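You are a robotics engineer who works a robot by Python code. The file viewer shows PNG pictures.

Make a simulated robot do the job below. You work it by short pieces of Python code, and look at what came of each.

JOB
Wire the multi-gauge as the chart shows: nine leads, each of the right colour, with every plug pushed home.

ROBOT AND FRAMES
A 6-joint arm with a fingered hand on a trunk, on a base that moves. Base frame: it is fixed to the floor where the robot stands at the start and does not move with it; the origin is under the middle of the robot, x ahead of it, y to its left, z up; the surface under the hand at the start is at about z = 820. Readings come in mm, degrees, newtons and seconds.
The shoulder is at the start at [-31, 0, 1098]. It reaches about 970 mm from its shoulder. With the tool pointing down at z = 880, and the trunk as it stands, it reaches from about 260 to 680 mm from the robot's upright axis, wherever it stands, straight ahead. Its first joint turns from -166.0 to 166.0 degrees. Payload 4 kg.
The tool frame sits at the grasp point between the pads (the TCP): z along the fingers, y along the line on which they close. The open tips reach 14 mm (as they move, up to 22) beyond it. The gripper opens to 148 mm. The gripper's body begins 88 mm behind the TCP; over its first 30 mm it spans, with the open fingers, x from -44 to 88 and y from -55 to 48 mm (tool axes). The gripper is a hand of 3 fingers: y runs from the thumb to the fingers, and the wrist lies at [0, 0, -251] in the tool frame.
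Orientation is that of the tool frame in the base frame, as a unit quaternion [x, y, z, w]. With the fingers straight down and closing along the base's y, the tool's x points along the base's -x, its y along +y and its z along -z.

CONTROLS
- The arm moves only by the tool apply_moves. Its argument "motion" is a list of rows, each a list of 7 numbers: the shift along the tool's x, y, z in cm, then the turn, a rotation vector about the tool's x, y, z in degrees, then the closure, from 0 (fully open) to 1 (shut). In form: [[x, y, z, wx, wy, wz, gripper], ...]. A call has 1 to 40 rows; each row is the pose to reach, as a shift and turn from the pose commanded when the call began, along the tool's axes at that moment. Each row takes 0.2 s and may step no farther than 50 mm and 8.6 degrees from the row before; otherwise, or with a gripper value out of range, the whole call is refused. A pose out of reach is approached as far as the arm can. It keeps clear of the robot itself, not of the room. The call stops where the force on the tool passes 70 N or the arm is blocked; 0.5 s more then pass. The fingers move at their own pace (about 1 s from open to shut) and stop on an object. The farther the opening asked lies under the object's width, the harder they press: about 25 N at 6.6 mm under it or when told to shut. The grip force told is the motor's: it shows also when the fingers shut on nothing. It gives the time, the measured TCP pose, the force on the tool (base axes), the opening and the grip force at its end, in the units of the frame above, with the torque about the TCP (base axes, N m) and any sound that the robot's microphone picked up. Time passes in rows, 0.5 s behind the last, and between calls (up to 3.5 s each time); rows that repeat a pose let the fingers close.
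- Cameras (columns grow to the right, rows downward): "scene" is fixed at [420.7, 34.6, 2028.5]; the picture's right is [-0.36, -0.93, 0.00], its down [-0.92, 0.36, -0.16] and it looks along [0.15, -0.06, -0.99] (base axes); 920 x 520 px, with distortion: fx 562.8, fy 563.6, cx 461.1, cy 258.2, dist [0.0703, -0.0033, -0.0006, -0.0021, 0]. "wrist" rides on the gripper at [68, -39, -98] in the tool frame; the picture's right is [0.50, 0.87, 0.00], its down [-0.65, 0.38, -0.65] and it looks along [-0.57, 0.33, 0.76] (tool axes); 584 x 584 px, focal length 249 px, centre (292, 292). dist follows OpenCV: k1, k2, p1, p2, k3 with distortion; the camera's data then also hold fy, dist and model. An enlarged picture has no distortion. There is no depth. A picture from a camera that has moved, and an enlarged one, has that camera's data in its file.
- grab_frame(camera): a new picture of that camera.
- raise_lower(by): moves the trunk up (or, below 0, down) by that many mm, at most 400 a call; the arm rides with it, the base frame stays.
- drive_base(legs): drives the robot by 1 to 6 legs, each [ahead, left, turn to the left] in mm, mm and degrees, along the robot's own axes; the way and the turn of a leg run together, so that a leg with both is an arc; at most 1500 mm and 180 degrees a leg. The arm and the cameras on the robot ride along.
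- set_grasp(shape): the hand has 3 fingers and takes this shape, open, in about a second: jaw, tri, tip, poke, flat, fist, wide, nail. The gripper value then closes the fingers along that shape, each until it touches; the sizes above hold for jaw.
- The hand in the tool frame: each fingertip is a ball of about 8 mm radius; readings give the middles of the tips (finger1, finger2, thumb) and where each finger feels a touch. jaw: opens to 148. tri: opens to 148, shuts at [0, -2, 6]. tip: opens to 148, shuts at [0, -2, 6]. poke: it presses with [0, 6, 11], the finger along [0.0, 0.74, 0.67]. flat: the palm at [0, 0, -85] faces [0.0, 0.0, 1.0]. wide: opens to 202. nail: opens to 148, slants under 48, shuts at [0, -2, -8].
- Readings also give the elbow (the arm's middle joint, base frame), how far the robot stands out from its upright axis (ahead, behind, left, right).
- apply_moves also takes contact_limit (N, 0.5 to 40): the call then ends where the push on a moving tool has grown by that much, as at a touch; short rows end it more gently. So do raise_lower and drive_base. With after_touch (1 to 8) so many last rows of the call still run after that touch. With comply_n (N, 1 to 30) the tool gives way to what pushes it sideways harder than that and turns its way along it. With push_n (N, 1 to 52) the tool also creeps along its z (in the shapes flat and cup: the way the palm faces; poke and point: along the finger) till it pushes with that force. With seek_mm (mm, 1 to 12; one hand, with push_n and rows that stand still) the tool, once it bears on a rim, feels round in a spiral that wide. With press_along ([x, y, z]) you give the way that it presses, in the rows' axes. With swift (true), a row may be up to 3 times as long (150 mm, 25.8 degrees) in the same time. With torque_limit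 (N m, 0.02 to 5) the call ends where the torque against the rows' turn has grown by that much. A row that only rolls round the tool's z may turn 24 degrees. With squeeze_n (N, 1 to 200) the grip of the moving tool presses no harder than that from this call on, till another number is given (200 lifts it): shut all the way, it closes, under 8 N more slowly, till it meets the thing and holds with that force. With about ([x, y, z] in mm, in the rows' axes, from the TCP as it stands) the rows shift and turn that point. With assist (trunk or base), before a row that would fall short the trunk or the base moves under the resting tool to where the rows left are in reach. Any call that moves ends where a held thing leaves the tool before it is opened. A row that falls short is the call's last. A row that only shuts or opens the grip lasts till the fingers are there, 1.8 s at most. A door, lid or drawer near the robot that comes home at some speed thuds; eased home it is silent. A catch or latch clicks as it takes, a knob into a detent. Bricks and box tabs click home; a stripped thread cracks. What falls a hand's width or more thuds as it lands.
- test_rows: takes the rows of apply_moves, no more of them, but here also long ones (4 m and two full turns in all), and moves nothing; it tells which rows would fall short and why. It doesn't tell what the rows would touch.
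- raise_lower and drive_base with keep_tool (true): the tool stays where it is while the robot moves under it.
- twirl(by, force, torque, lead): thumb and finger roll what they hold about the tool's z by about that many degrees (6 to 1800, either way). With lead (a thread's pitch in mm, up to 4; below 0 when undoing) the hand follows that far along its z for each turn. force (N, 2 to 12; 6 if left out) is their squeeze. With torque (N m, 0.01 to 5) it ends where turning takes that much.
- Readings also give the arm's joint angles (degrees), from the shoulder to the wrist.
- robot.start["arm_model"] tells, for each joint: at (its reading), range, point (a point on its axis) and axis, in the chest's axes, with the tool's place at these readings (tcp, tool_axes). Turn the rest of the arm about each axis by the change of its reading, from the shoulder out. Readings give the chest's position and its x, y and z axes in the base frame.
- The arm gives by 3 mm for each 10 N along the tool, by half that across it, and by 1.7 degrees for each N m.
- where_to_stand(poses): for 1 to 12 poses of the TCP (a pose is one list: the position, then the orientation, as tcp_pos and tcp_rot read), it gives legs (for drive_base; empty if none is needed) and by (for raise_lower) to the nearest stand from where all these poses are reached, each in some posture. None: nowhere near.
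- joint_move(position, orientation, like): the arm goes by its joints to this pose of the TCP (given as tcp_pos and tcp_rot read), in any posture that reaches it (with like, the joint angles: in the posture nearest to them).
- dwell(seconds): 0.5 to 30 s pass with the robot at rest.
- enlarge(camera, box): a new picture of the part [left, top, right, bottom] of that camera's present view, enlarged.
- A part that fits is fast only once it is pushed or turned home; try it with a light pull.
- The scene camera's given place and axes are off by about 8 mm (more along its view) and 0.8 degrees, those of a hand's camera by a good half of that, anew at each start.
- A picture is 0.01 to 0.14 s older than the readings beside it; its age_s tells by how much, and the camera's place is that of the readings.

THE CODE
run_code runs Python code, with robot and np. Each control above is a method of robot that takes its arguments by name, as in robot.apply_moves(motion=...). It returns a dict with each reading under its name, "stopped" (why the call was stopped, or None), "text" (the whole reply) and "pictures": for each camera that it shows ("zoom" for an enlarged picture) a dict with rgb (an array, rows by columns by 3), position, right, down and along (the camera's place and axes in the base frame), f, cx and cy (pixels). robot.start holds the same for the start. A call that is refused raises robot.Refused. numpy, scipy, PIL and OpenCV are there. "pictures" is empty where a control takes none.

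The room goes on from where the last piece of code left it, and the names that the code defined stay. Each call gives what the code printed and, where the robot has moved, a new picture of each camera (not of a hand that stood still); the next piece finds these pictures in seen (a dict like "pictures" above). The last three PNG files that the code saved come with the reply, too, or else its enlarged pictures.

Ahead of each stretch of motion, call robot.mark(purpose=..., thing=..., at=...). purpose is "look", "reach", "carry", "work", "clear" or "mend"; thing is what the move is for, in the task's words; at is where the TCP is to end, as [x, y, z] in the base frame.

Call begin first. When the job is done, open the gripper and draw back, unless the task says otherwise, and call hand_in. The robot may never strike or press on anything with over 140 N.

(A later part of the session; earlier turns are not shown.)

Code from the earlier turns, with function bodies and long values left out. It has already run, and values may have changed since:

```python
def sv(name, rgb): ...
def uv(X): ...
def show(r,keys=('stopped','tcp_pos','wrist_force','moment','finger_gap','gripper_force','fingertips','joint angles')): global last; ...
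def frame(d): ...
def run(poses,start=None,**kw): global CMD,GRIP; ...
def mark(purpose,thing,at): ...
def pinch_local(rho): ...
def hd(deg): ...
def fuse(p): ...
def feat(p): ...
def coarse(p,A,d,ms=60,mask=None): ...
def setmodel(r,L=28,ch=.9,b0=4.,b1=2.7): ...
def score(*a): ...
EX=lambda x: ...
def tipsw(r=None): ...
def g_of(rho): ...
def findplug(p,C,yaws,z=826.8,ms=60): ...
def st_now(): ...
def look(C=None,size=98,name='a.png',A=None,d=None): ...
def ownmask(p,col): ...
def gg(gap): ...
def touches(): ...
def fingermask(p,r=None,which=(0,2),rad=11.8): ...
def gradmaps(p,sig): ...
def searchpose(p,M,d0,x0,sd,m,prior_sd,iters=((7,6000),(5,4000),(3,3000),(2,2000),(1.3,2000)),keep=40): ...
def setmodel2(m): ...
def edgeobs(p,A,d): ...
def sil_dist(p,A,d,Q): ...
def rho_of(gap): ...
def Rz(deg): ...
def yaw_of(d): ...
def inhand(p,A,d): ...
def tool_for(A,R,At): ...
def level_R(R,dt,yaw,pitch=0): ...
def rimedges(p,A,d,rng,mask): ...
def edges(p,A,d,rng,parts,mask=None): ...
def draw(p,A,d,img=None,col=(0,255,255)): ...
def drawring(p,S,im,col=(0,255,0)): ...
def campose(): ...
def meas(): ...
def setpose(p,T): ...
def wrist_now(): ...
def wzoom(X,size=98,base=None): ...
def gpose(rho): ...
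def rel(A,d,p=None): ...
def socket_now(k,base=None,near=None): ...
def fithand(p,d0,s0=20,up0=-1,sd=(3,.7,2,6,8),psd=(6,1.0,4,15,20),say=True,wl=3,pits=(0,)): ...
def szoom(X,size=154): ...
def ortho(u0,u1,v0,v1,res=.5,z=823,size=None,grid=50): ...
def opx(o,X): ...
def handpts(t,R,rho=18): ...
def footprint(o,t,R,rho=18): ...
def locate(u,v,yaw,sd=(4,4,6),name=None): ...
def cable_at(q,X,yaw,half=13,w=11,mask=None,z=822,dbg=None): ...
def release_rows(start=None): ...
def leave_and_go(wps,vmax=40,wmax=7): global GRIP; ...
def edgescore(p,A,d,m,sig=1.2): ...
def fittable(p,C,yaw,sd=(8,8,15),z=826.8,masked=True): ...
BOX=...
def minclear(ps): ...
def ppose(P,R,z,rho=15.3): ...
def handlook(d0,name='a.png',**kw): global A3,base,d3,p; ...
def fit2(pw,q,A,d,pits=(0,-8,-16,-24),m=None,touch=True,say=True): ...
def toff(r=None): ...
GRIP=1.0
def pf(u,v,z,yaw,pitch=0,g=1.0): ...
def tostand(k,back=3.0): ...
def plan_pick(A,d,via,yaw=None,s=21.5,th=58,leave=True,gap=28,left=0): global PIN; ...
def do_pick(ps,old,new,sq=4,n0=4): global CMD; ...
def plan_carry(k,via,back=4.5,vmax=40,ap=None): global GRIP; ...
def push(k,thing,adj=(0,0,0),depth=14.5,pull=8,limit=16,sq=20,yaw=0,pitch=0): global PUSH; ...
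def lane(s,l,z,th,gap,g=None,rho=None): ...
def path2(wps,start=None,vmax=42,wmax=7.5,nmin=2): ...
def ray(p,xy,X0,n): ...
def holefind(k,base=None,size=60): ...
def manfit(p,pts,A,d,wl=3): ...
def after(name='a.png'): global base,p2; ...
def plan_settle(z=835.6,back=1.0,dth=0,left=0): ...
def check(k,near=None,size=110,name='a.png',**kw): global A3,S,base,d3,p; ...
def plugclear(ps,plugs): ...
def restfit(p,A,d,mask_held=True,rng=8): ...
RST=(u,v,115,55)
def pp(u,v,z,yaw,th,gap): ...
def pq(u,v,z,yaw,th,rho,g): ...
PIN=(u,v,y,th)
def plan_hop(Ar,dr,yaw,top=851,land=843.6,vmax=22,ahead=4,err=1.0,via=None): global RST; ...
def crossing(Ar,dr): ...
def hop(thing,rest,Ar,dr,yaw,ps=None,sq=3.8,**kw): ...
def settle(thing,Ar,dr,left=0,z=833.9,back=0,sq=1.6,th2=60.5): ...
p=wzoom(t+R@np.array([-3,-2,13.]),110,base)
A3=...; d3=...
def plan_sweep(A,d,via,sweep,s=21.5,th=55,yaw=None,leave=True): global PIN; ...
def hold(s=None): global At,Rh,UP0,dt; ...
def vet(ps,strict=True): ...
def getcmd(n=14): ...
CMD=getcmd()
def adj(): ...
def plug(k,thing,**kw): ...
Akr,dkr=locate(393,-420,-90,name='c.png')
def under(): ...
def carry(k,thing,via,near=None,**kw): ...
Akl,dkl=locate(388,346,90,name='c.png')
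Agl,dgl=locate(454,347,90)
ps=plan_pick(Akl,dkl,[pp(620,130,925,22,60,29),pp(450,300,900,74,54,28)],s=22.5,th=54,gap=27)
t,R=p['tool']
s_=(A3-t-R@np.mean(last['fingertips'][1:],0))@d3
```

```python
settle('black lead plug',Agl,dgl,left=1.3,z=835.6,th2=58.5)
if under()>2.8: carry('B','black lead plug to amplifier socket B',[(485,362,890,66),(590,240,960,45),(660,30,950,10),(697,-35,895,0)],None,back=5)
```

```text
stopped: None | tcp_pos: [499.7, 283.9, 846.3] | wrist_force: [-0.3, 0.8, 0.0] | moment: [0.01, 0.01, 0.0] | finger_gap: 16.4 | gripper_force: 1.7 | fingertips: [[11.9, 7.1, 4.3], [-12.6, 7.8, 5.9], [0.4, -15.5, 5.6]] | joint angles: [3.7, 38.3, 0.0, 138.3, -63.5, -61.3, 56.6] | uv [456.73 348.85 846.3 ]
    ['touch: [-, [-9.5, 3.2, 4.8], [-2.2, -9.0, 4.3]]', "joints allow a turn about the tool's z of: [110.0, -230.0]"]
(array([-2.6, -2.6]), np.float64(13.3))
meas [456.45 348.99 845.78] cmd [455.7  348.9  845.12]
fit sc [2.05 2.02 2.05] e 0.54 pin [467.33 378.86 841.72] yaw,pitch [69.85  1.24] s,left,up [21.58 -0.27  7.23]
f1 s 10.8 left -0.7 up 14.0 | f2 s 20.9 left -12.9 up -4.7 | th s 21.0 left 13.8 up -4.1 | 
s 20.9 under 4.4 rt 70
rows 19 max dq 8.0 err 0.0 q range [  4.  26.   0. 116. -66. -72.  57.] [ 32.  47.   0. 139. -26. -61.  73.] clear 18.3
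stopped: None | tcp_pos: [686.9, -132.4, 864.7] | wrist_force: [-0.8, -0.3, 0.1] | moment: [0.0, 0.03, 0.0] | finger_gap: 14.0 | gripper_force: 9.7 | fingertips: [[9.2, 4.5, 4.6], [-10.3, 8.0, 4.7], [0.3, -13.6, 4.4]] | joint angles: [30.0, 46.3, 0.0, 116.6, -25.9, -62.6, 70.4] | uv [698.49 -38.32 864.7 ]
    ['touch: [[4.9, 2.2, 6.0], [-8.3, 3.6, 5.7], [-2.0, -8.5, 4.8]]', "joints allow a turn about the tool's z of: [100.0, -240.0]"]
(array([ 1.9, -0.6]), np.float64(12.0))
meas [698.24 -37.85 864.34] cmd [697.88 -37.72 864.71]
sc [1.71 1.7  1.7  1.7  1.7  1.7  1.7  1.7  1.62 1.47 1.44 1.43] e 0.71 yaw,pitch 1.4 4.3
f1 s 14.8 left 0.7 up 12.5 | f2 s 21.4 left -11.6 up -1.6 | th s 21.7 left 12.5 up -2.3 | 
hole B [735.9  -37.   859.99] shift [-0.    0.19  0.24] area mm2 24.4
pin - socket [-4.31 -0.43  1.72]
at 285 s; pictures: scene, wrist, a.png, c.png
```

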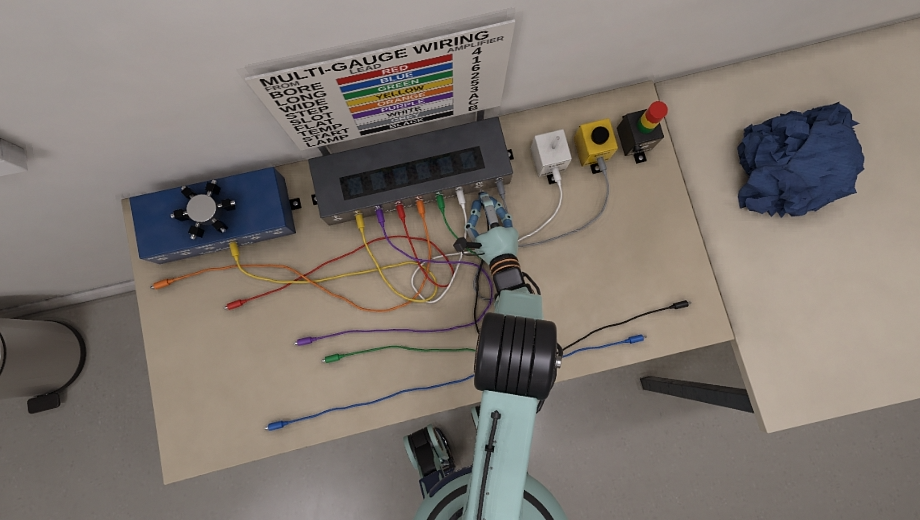

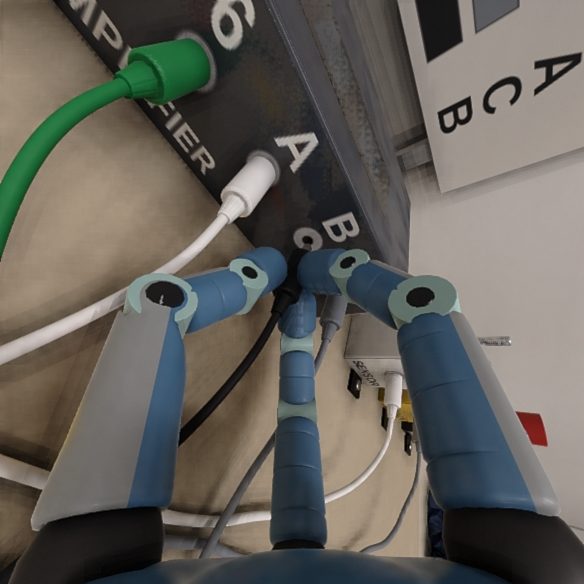

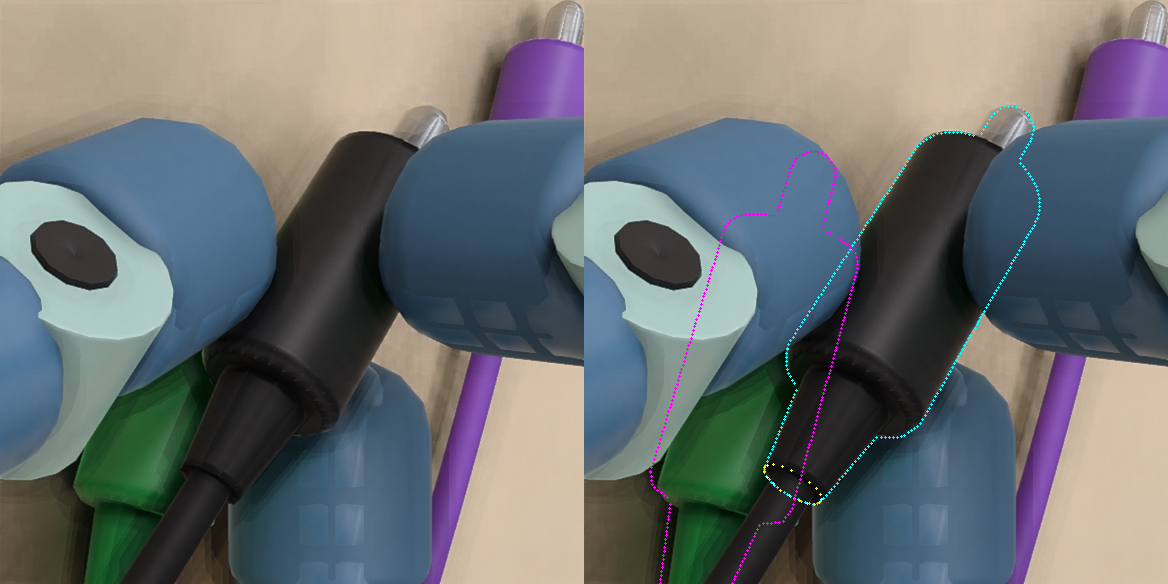

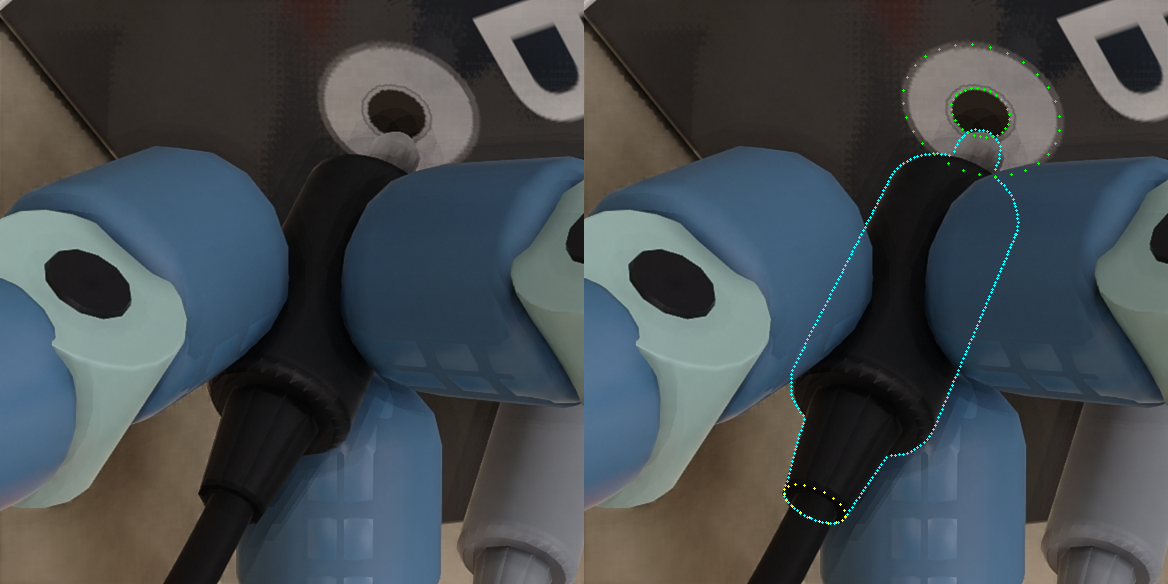

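```python
r=plug('B','black lead plug, press into amplifier socket B',pull=8.4)
```

```text
stopped: None | tcp_pos: [701.2, -133.2, 865.1] | wrist_force: [2.2, -0.8, 1.5] | moment: [0.03, -0.05, -0.02] | finger_gap: 12.8 | gripper_force: 20.0 | fingertips: [[9.2, 4.5, 4.6], [-9.9, 8.5, 4.4], [-1.3, -11.8, 5.4]] | joint angles: [29.1, 44.7, 0.0, 114.0, -26.8, -54.9, 72.8] | uv [712.77 -37.18 865.1 ]
    ['mean force: [2.16, -0.69, 1.2]', 'touch: [[5.2, 2.7, 7.8], [-7.1, 4.9, 4.7], [-1.5, -8.4, 4.7]]', "joints allow a turn about the tool's z of: [100.0, -240.0]", 'heard: snap']
force uvz [ 2.29 -0.5   1.5 ] (array([-1.8, -6.4]), np.float64(11.0))
pin - socket [10.18 -0.3  -0.83] e 0.53 meas-cmd [ 2.17  0.14 -0.6 ]
SNAP
at 288 s; pictures: scene, wrist, a.png, map.png
```

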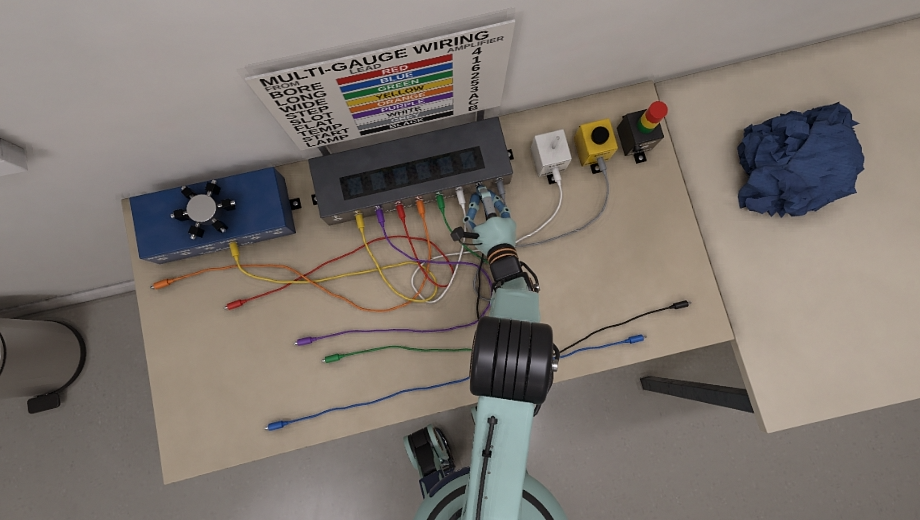

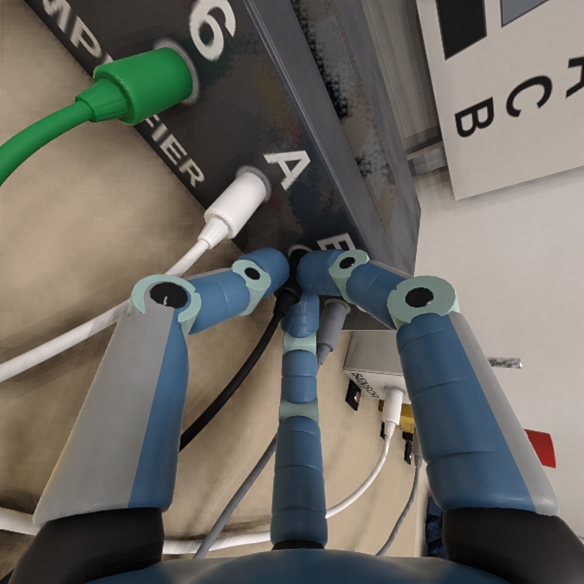

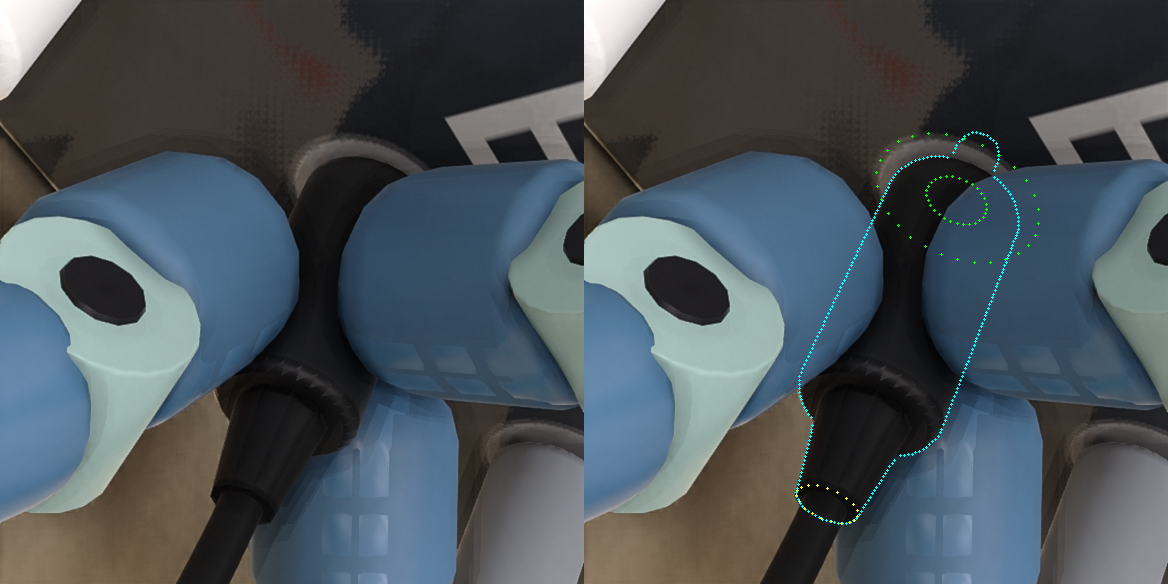

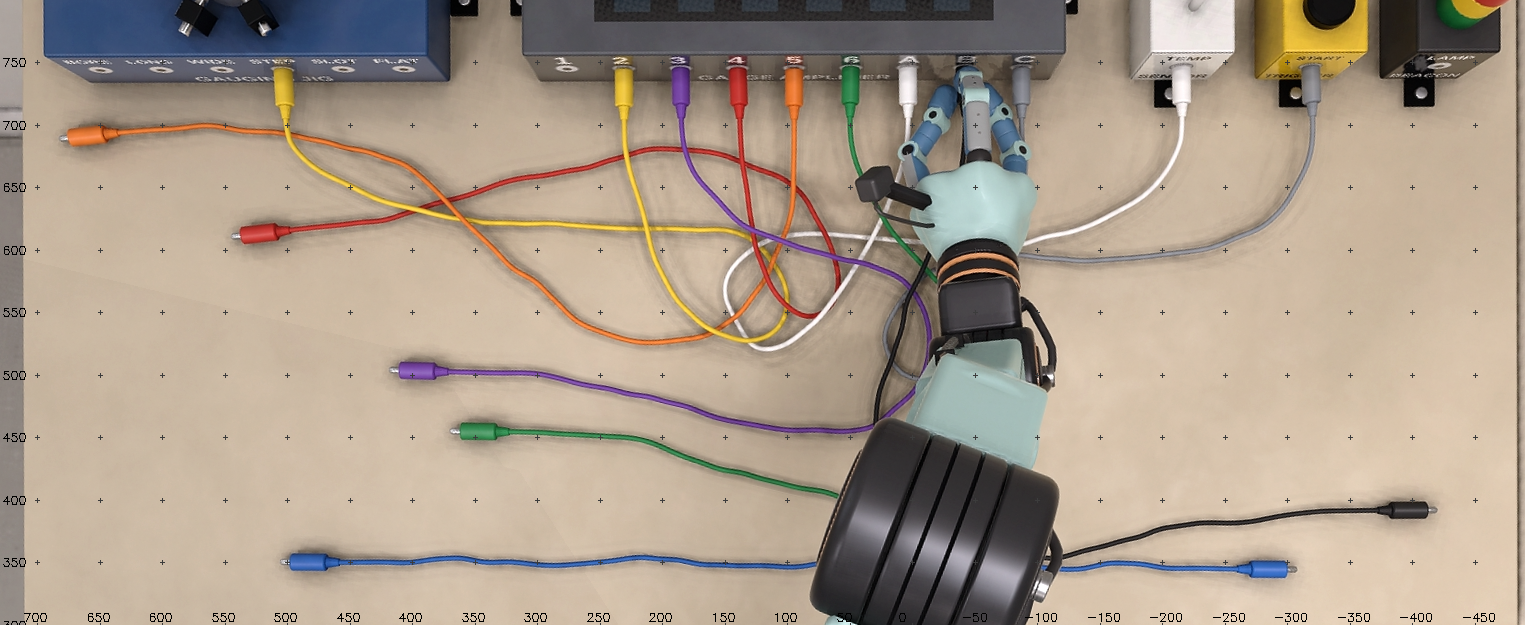

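```python
Abr,dbr=locate(345,-283,-90,name='c.png');Akr,dkr=locate(392,-397,-90)
ps=plan_pick(Abr,dbr,[pp(610,-90,925,-22,58,29),pp(420,-245,895,-76,52,28)],s=21.5,th=54,gap=27);vet(ps)
r=do_pick(ps,'black lead plug in amplifier socket B','blue lead plug')
handlook(dbr,s0=21,up0=1)
o=ortho(280,760,-450,200,res=.6);sv('map.png',o['im'])
```

```text
plug front [ 345.28 -296.45  826.8 ] yaw -90.4 sc 3.33 e 0.49
plug front [ 392.49 -408.23  826.8 ] yaw -89.4 sc 1.93 e 0.56
rows 25 max dq 7.5 err 0.0 q range [ 29.  23.   0. 114. -28. -55.  57.] [ 44.  45.   0. 137.  54. -38.  73.] clear 1.2
stopped: None | tcp_pos: [687.1, -130.5, 886.3] | wrist_force: [-0.8, 1.1, 0.1] | moment: [0.01, -0.01, -0.02] | finger_gap: 31.1 | gripper_force: 0.2 | fingertips: [[19.7, 11.7, 6.2], [-22.1, 11.5, 5.3], [0.1, -22.2, 5.7]] | joint angles: [29.9, 41.0, 0.0, 117.6, -27.8, -54.8, 73.2] | uv [698.43 -36.41 886.3 ]
    ["joints allow a turn about the tool's z of: [100.0, -240.0]"]
stopped: None | tcp_pos: [305.4, -318.3, 837.5] | wrist_force: [0.4, 0.1, 0.9] | moment: [0.01, -0.04, 0.02] | finger_gap: 18.9 | gripper_force: 3.4 | fingertips: [[10.8, 7.1, 4.2], [-12.4, 8.3, 5.0], [0.0, -14.3, 5.3]] | joint angles: [43.1, 39.6, 0.0, 134.7, 50.2, -49.8, 68.2] | uv [ 345.63 -274.09  837.5 ]
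    ['touch: [-, [-9.9, 1.6, 5.9], [-4.0, -12.4, 9.1]]', "joints allow a turn about the tool's z of: [100.0, -240.0]"]
(array([ 2.4, 10.6]), np.float64(12.9))
meas [ 346.18 -274.48  837.51] cmd [ 345.1  -274.5   836.49]
fit sc [2.18] e 0.68 pin [ 348.06 -305.02  827.77] yaw,pitch [-88.59  -0.9 ] s,left,up [21.39  0.67  2.1 ]
f1 s 10.1 left -2.5 up 17.3 | f2 s 21.0 left -14.2 up 0.5 | th s 20.3 left 11.6 up 0.8 |
at 294 s; pictures: scene, wrist, c.png, a.png, map.png
```

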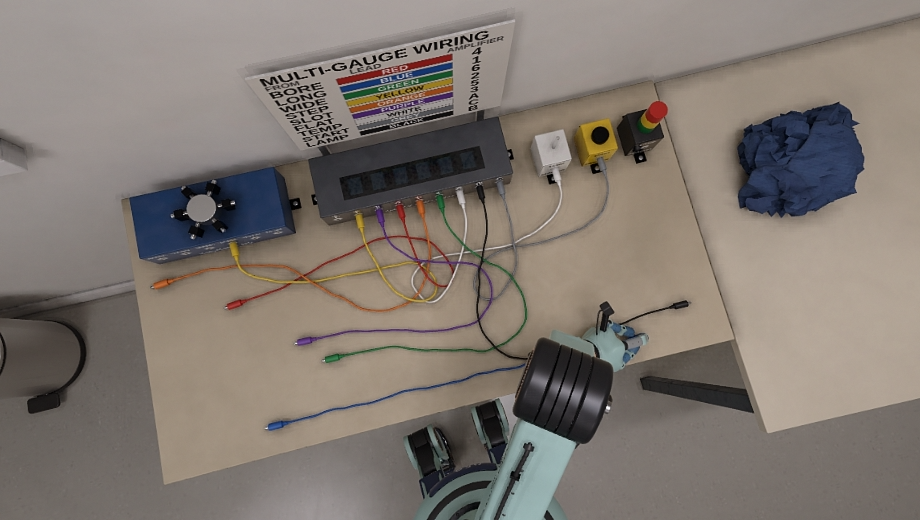

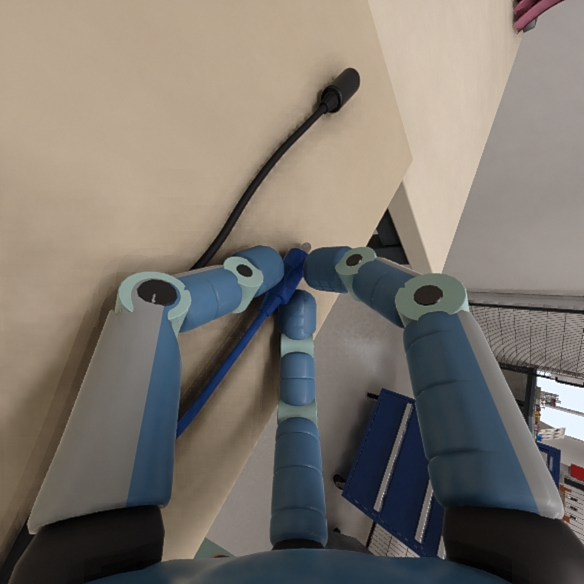

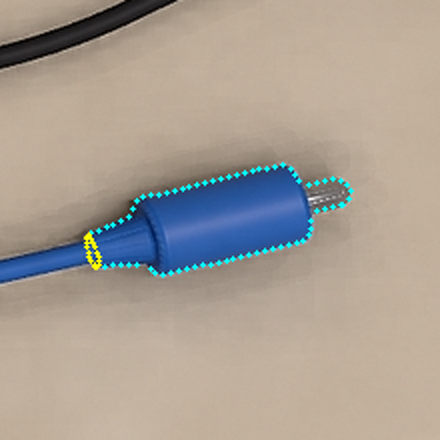

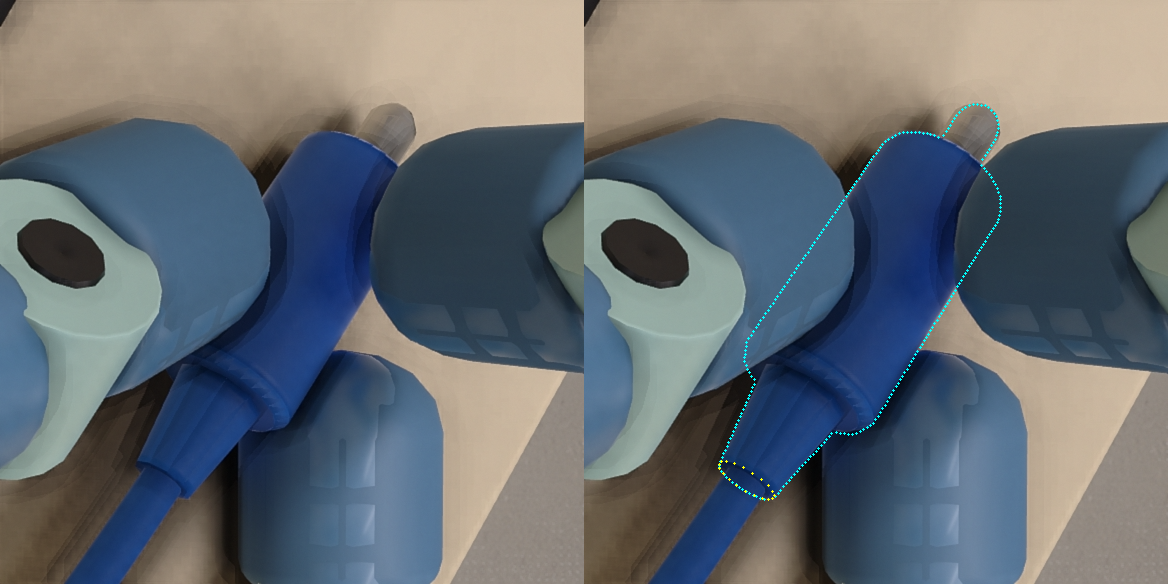

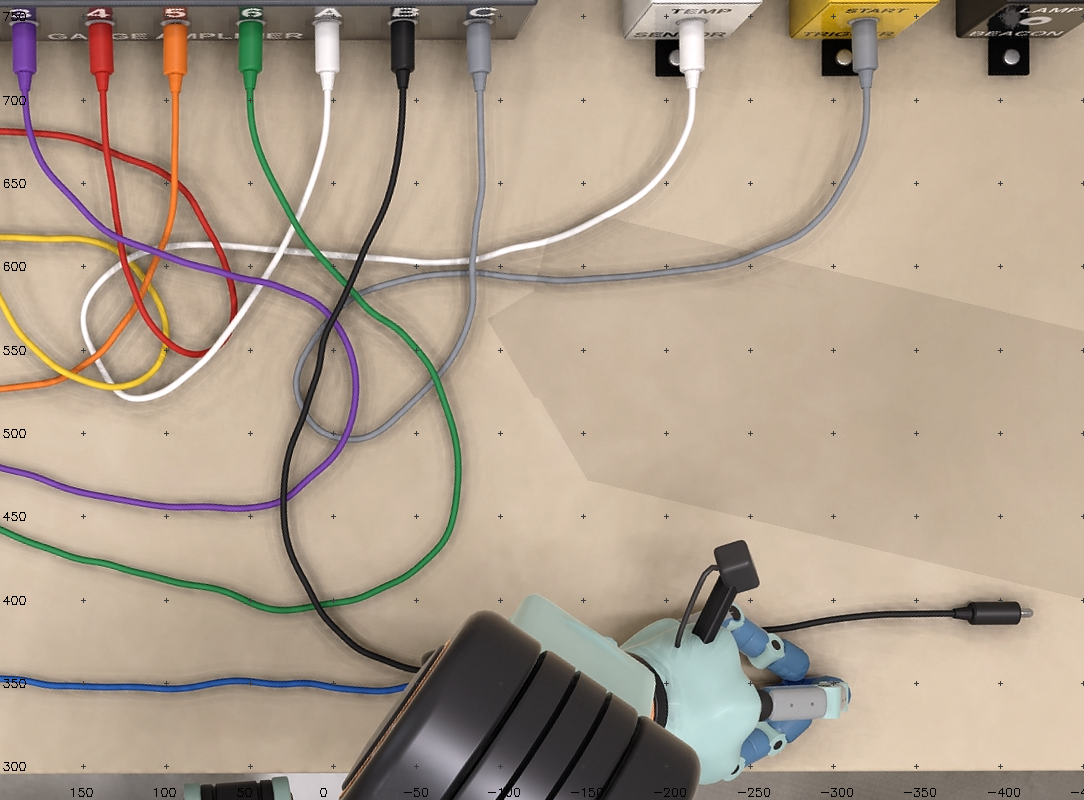

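```python
o=ortho(300,800,-490,730,res=.8);sv('map.png',o['im'])
```

```text
at 294 s; pictures: map.png
```

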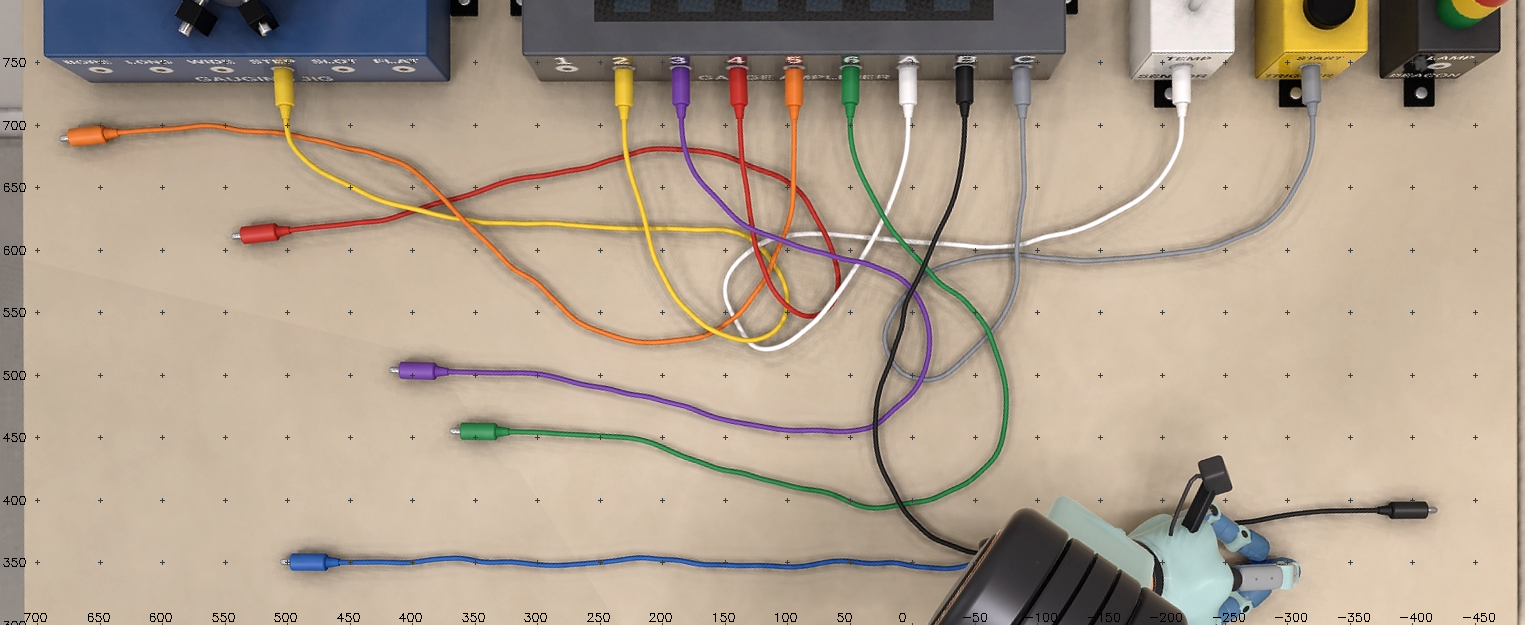

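```python
print(BOX,PIN,GRIP,uv(Akr),yaw_of(dkr))
```

```text
[(735, 880, -110, 301, 897), (734, 865, 370, 662, 897), (750, 865, 455, 585, 950), (736, 800, -239, -171, 897), (736, 800, -339, -271, 897), (736, 800, -439, -371, 897), (760, 778, -214, -196, 965), (748, 788, -325, -285, 915), (748, 788, -425, -385, 1010), (865, 890, -130, 310, 1240)] (np.float64(345.4358808234778), np.float64(-274.94923717048334), np.float64(-90.4109729387771), 54) 0.9222972972972973 [ 392.49 -408.23  826.8 ] -89.41020901649834
at 294 s; pictures: none, as the robot has not moved
```

```python
e,s=hop('blue lead plug','black plug',Akr,dkr,-68,top=852,land=845,err=.3)
```

```text
rows 10 max dq 7.4 err 0.0 q range [ 44.  37.   0. 121.   9. -49.  67.] [ 62.  42.   0. 135.  49. -40.  70.] clear 290.7
stopped: None | tcp_pos: [337.3, -447.4, 856.0] | wrist_force: [0.9, 0.0, -0.9] | moment: [-0.01, -0.01, -0.01] | finger_gap: 18.4 | gripper_force: 2.8 | fingertips: [[10.8, 5.2, 4.3], [-12.4, 8.3, 5.0], [0.2, -16.0, 5.4]] | joint angles: [61.6, 42.0, 0.0, 120.7, 8.9, -39.8, 69.4] | uv [ 394.69 -397.69  856.  ]
    ['touch: [-, [-9.7, 2.0, 5.6], [-4.0, -10.8, 6.1]]', "joints allow a turn about the tool's z of: [100.0, -240.0]"]
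(array([1.6, 3.1]), np.float64(13.7))
meas [ 393.87 -398.11  855.27] cmd [ 393.09 -397.77  854.59]
fit sc [2.27 2.27] e 0.66 pin [ 406.54 -426.48  844.95] yaw,pitch [-67.09   1.1 ] s,left,up [22.08  0.22  0.72]
f1 s 10.4 left -0.1 up 17.9 | f2 s 21.2 left -13.7 up 2.2 | th s 21.3 left 13.6 up 1.9 | 
s 21.3 crossing behind pinch 4.0 at rest s 13.8 angle -22.3 shift left 0.0
at 296 s; pictures: scene, wrist, b.png
```

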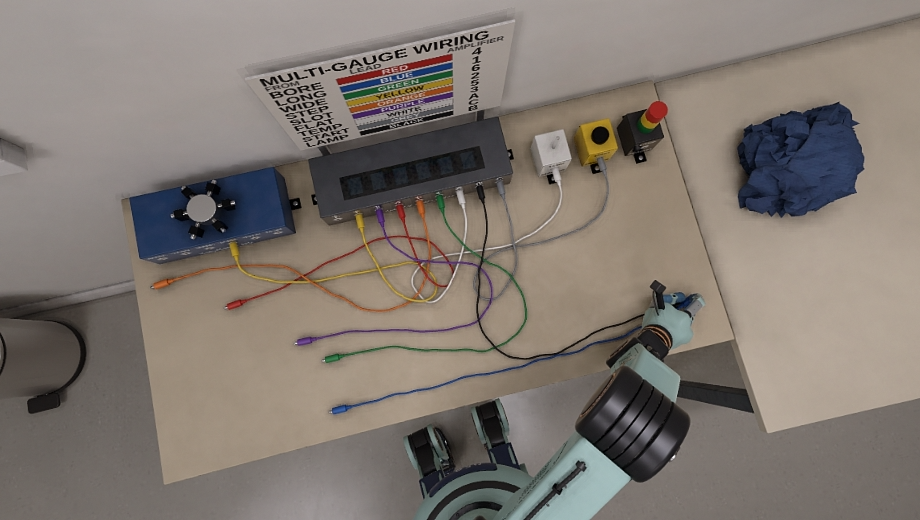

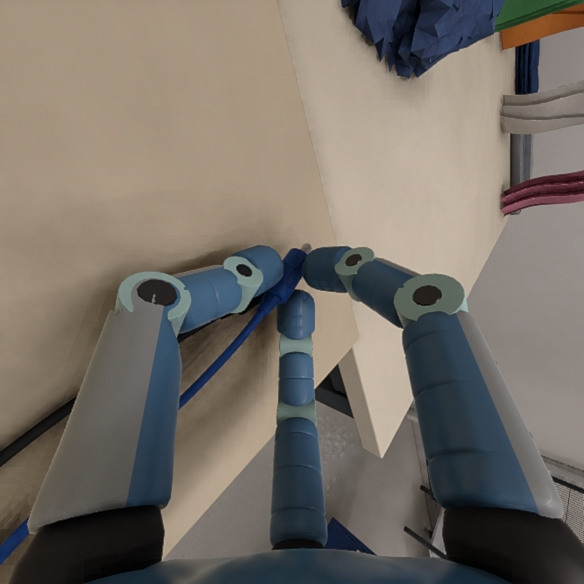

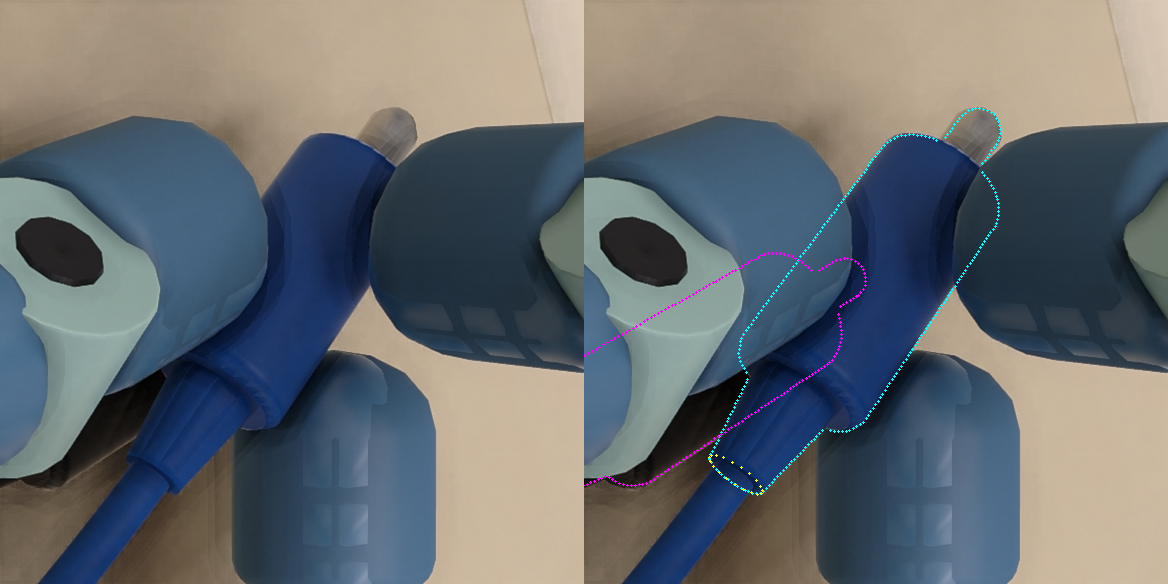

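```python
settle('blue lead plug',Akr,dkr,left=e,z=836,th2=59);print(under())
```

```text
stopped: None | tcp_pos: [336.2, -445.7, 846.6] | wrist_force: [-1.2, 0.3, 3.0] | moment: [-0.03, 0.0, -0.03] | finger_gap: 16.8 | gripper_force: 1.8 | fingertips: [[12.9, 7.1, 4.7], [-9.7, 8.7, 3.5], [0.3, -15.8, 5.5]] | joint angles: [60.4, 45.4, 0.0, 121.8, 10.8, -49.2, 69.4] | uv [ 393.37 -396.15  846.6 ]
    ['touch: [-, [-8.7, 3.1, 10.0], [-2.1, -10.2, 5.4]]', "joints allow a turn about the tool's z of: [100.0, -240.0]"]
(array([ 7.8, -1.1]), np.float64(13.3))
meas [ 393.27 -396.13  845.94] cmd [ 392.78 -396.99  845.51]
fit sc [2.33 2.32 2.31] e 0.7 pin [ 406.99 -425.94  837.37] yaw,pitch [-67.52  -4.68] s,left,up [22.44  0.93  4.22]
f1 s 12.8 left -1.4 up 17.0 | f2 s 22.3 left -13.5 up 0.2 | th s 22.0 left 12.9 up -2.9 | 
1.3338641760178396
at 298 s; pictures: scene, wrist, a.png
```

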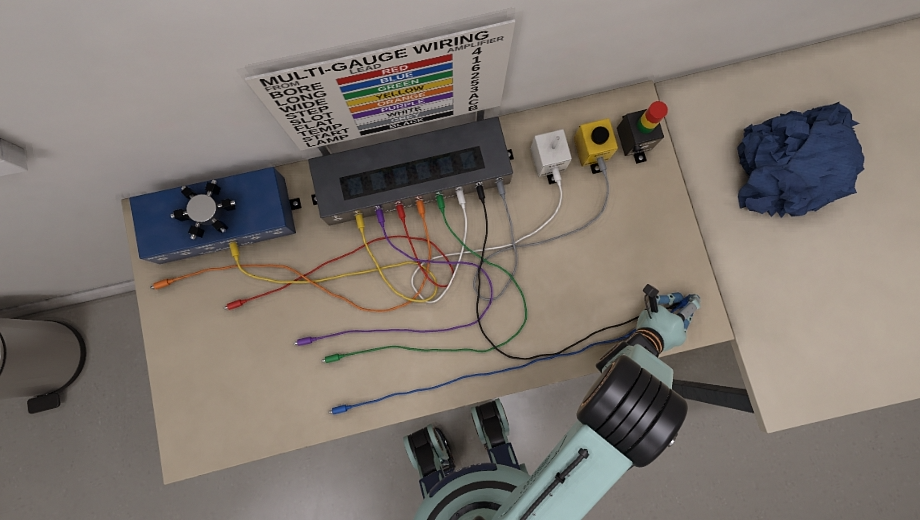

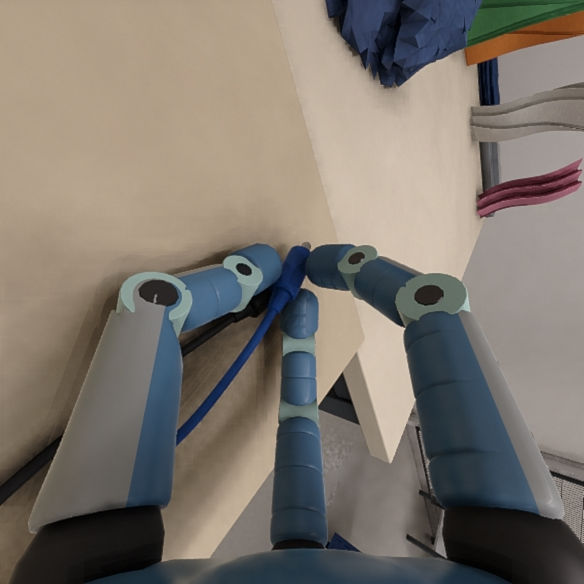

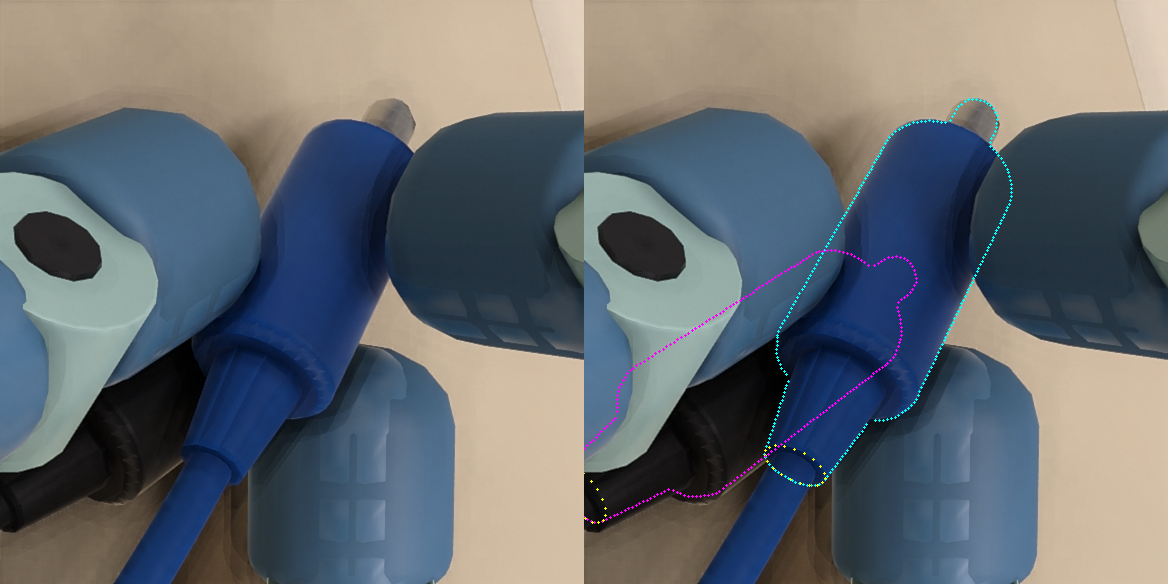

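```python
def settle2(thing,Ar,dr,left,z,th2=59,sq=1.6):
    u,v,yaw,th=RST;l=uv(hd(yaw+90));P0=uv(CMD[0]+CMD[1]@pinch_local(15));P1=np.array([u+l[0]*left,v+l[1]*left,z])
    ps=[pq(*(P0+(P1-P0)*np.array([a,a,b])),yaw,th2,15,GRIP) for a,b in ((.8,.3),(1,1))]
    mark('work',thing+', slide the fingers lower on it',ps[-1][0])
    r=run(ps,start=CMD,squeeze_n=sq);print(toff())
    handlook(d3*[1,1,0]/np.hypot(*d3[:2]),s0=21.5,up0=6,sd=(3,.7,2.5,6,6),pits=(0,6,-5))
    sv('a.png',np.hstack([p['rgb'],draw(p,Ar,dr,draw(p,A3,d3),(255,0,255))]));print('under',under())
settle2('blue lead plug',Akr,dkr,-1.3,834.2)
```

```text
stopped: None | tcp_pos: [334.2, -445.0, 843.8] | wrist_force: [-1.2, 0.6, 3.9] | moment: [0.01, 0.03, -0.02] | finger_gap: 17.3 | gripper_force: 1.8 | fingertips: [[12.0, 6.8, 4.7], [-9.7, 8.7, 3.5], [-0.3, -15.3, 5.0]] | joint angles: [60.5, 45.7, 0.0, 121.8, 10.6, -49.5, 69.5] | uv [ 391.29 -395.73  843.8 ]
    ['touch: [-, [-10.4, 4.6, 11.9], [-2.5, -8.4, 3.7]]', "joints allow a turn about the tool's z of: [100.0, -240.0]"]
(array([ 9.7, -3.3]), np.float64(12.9))
meas [ 391.59 -396.23  844.09] cmd [ 391.57 -397.48  843.71]
fit sc [2.32 2.32 2.16] e 0.69 pin [ 405.47 -426.02  838.24] yaw,pitch [-66.19  -2.33] s,left,up [22.81  0.33  5.62]
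f1 s 12.5 left -1.2 up 14.3 | f2 s 22.5 left -12.9 up -1.2 | th s 22.3 left 12.7 up -4.4 | 
under 2.7633083367811015
at 298 s; pictures: scene, wrist, a.png
```

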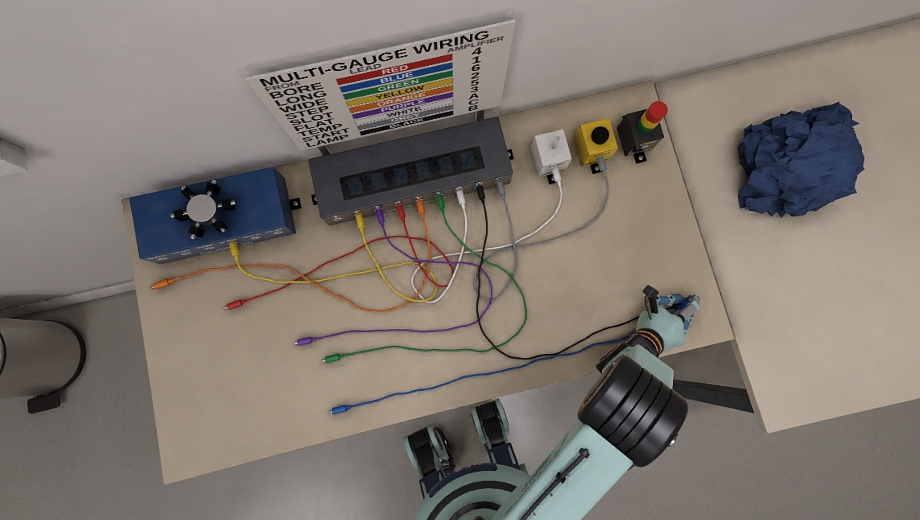

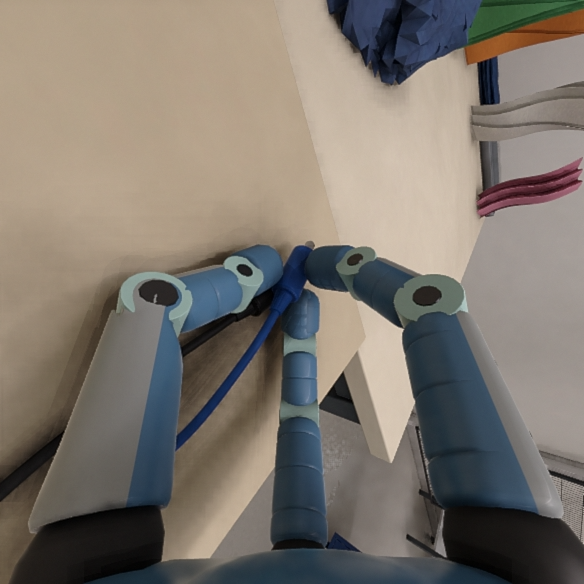

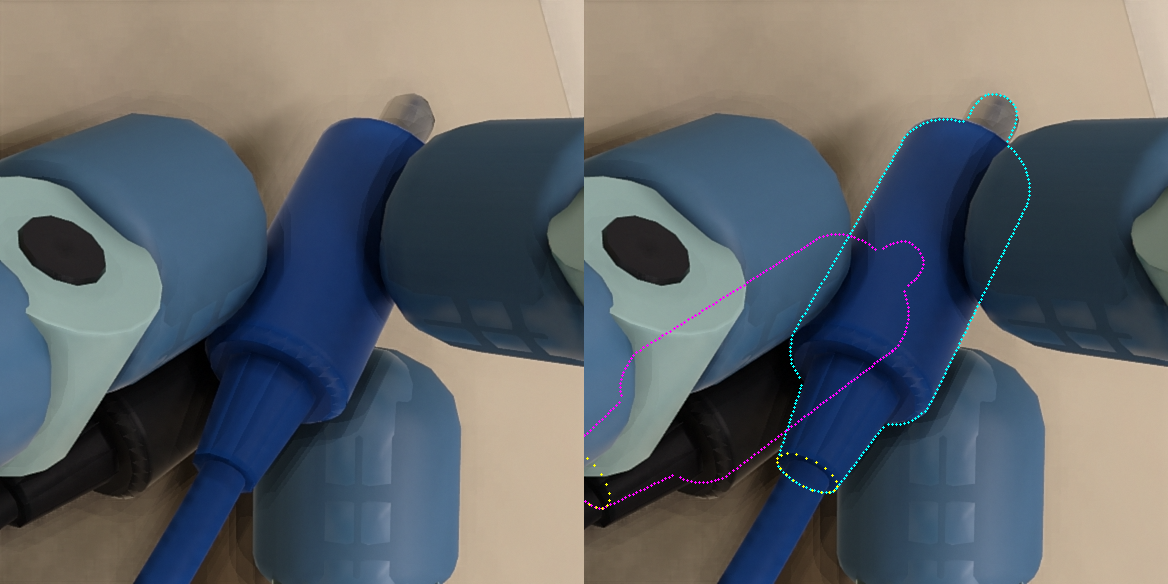

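```python
o=ortho(310,420,-260,60,res=.25);sv('map.png',o['im'])
via=[(440,-425,915,-60),(540,-300,965,-35),(655,0,975,-8),(690,200,935,0),(697,271,895,0)]
g0=GRIP;ps=plan_carry('1',via,back=5);vet(ps,False);GRIP=g0
```

```text
s 21.7 under 2.8 rt 67
rows 26 max dq 7.2 err 0.0 q range [-13.  21.   0. 119. -23. -59.  56.] [ 62.  46.   0. 136.  22. -48.  76.] clear 19.1
at 298 s; pictures: map.png
```

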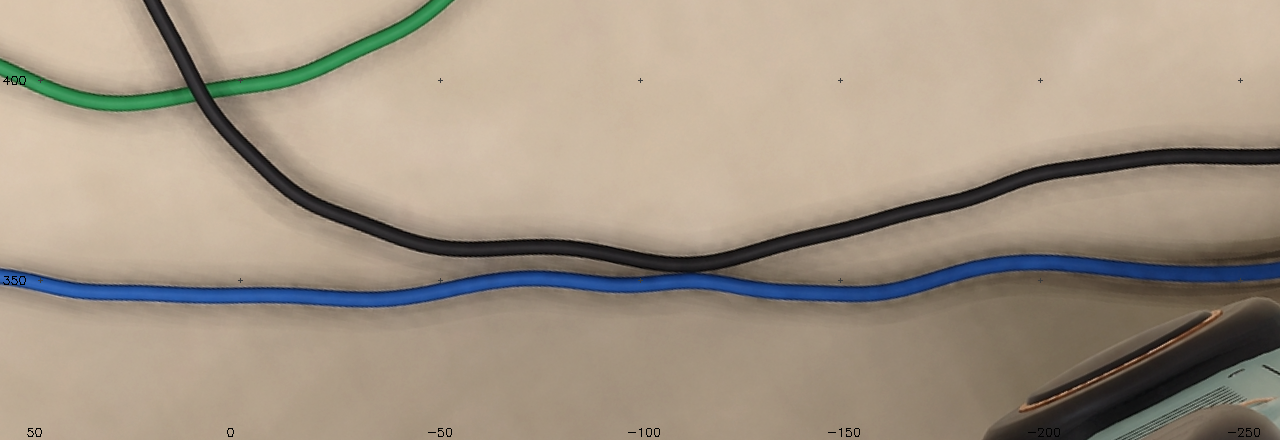

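```python
carry('1','blue lead plug to amplifier socket 1',[(430,-400,925,-60),(535,-280,975,-36),(650,0,985,-8),(688,200,940,0),(697,271,895,0)],near=None,back=5)
```

```text
s 21.7 under 2.8 rt 67
rows 26 max dq 6.0 err 0.0 q range [-13.  19.   0. 119. -20. -59.  56.] [ 61.  46.   0. 137.  22. -48.  75.] clear 19.1
stopped: None | tcp_pos: [729.2, 172.8, 865.7] | wrist_force: [0.8, -0.7, 0.6] | moment: [0.03, 0.0, 0.04] | finger_gap: 16.7 | gripper_force: 9.6 | fingertips: [[9.5, 4.7, 3.7], [-11.1, 6.3, 4.6], [-0.5, -14.5, 5.0]] | joint angles: [-11.5, 43.4, 0.0, 118.4, 20.5, -58.4, 56.9] | uv [699.14 269.8  865.7 ]
    ['touch: [[4.5, 1.1, 6.2], [-7.8, 1.8, 3.7], [-1.7, -9.5, 4.5]]', "joints allow a turn about the tool's z of: [110.0, -230.0]"]
(array([-2.8, -3.7]), np.float64(11.7))
meas [699.35 269.98 864.92] cmd [696.64 270.44 866.44]
sc [2.19 2.18 2.18 2.16 1.72 1.49 1.48 1.46 1.45 1.37 1.31 1.25] e 0.61 yaw,pitch 3.0 -1.6
f1 s 16.3 left -0.6 up 13.2 | f2 s 22.3 left -11.4 up -3.4 | th s 21.2 left 11.9 up -3.8 | 
hole 1 [735.06 270.94 859.96] shift [-0.   -0.12  0.2 ] area mm2 19.7
pin - socket [-2.46  1.4  -0.69]
at 304 s; pictures: scene, wrist, c.png
```

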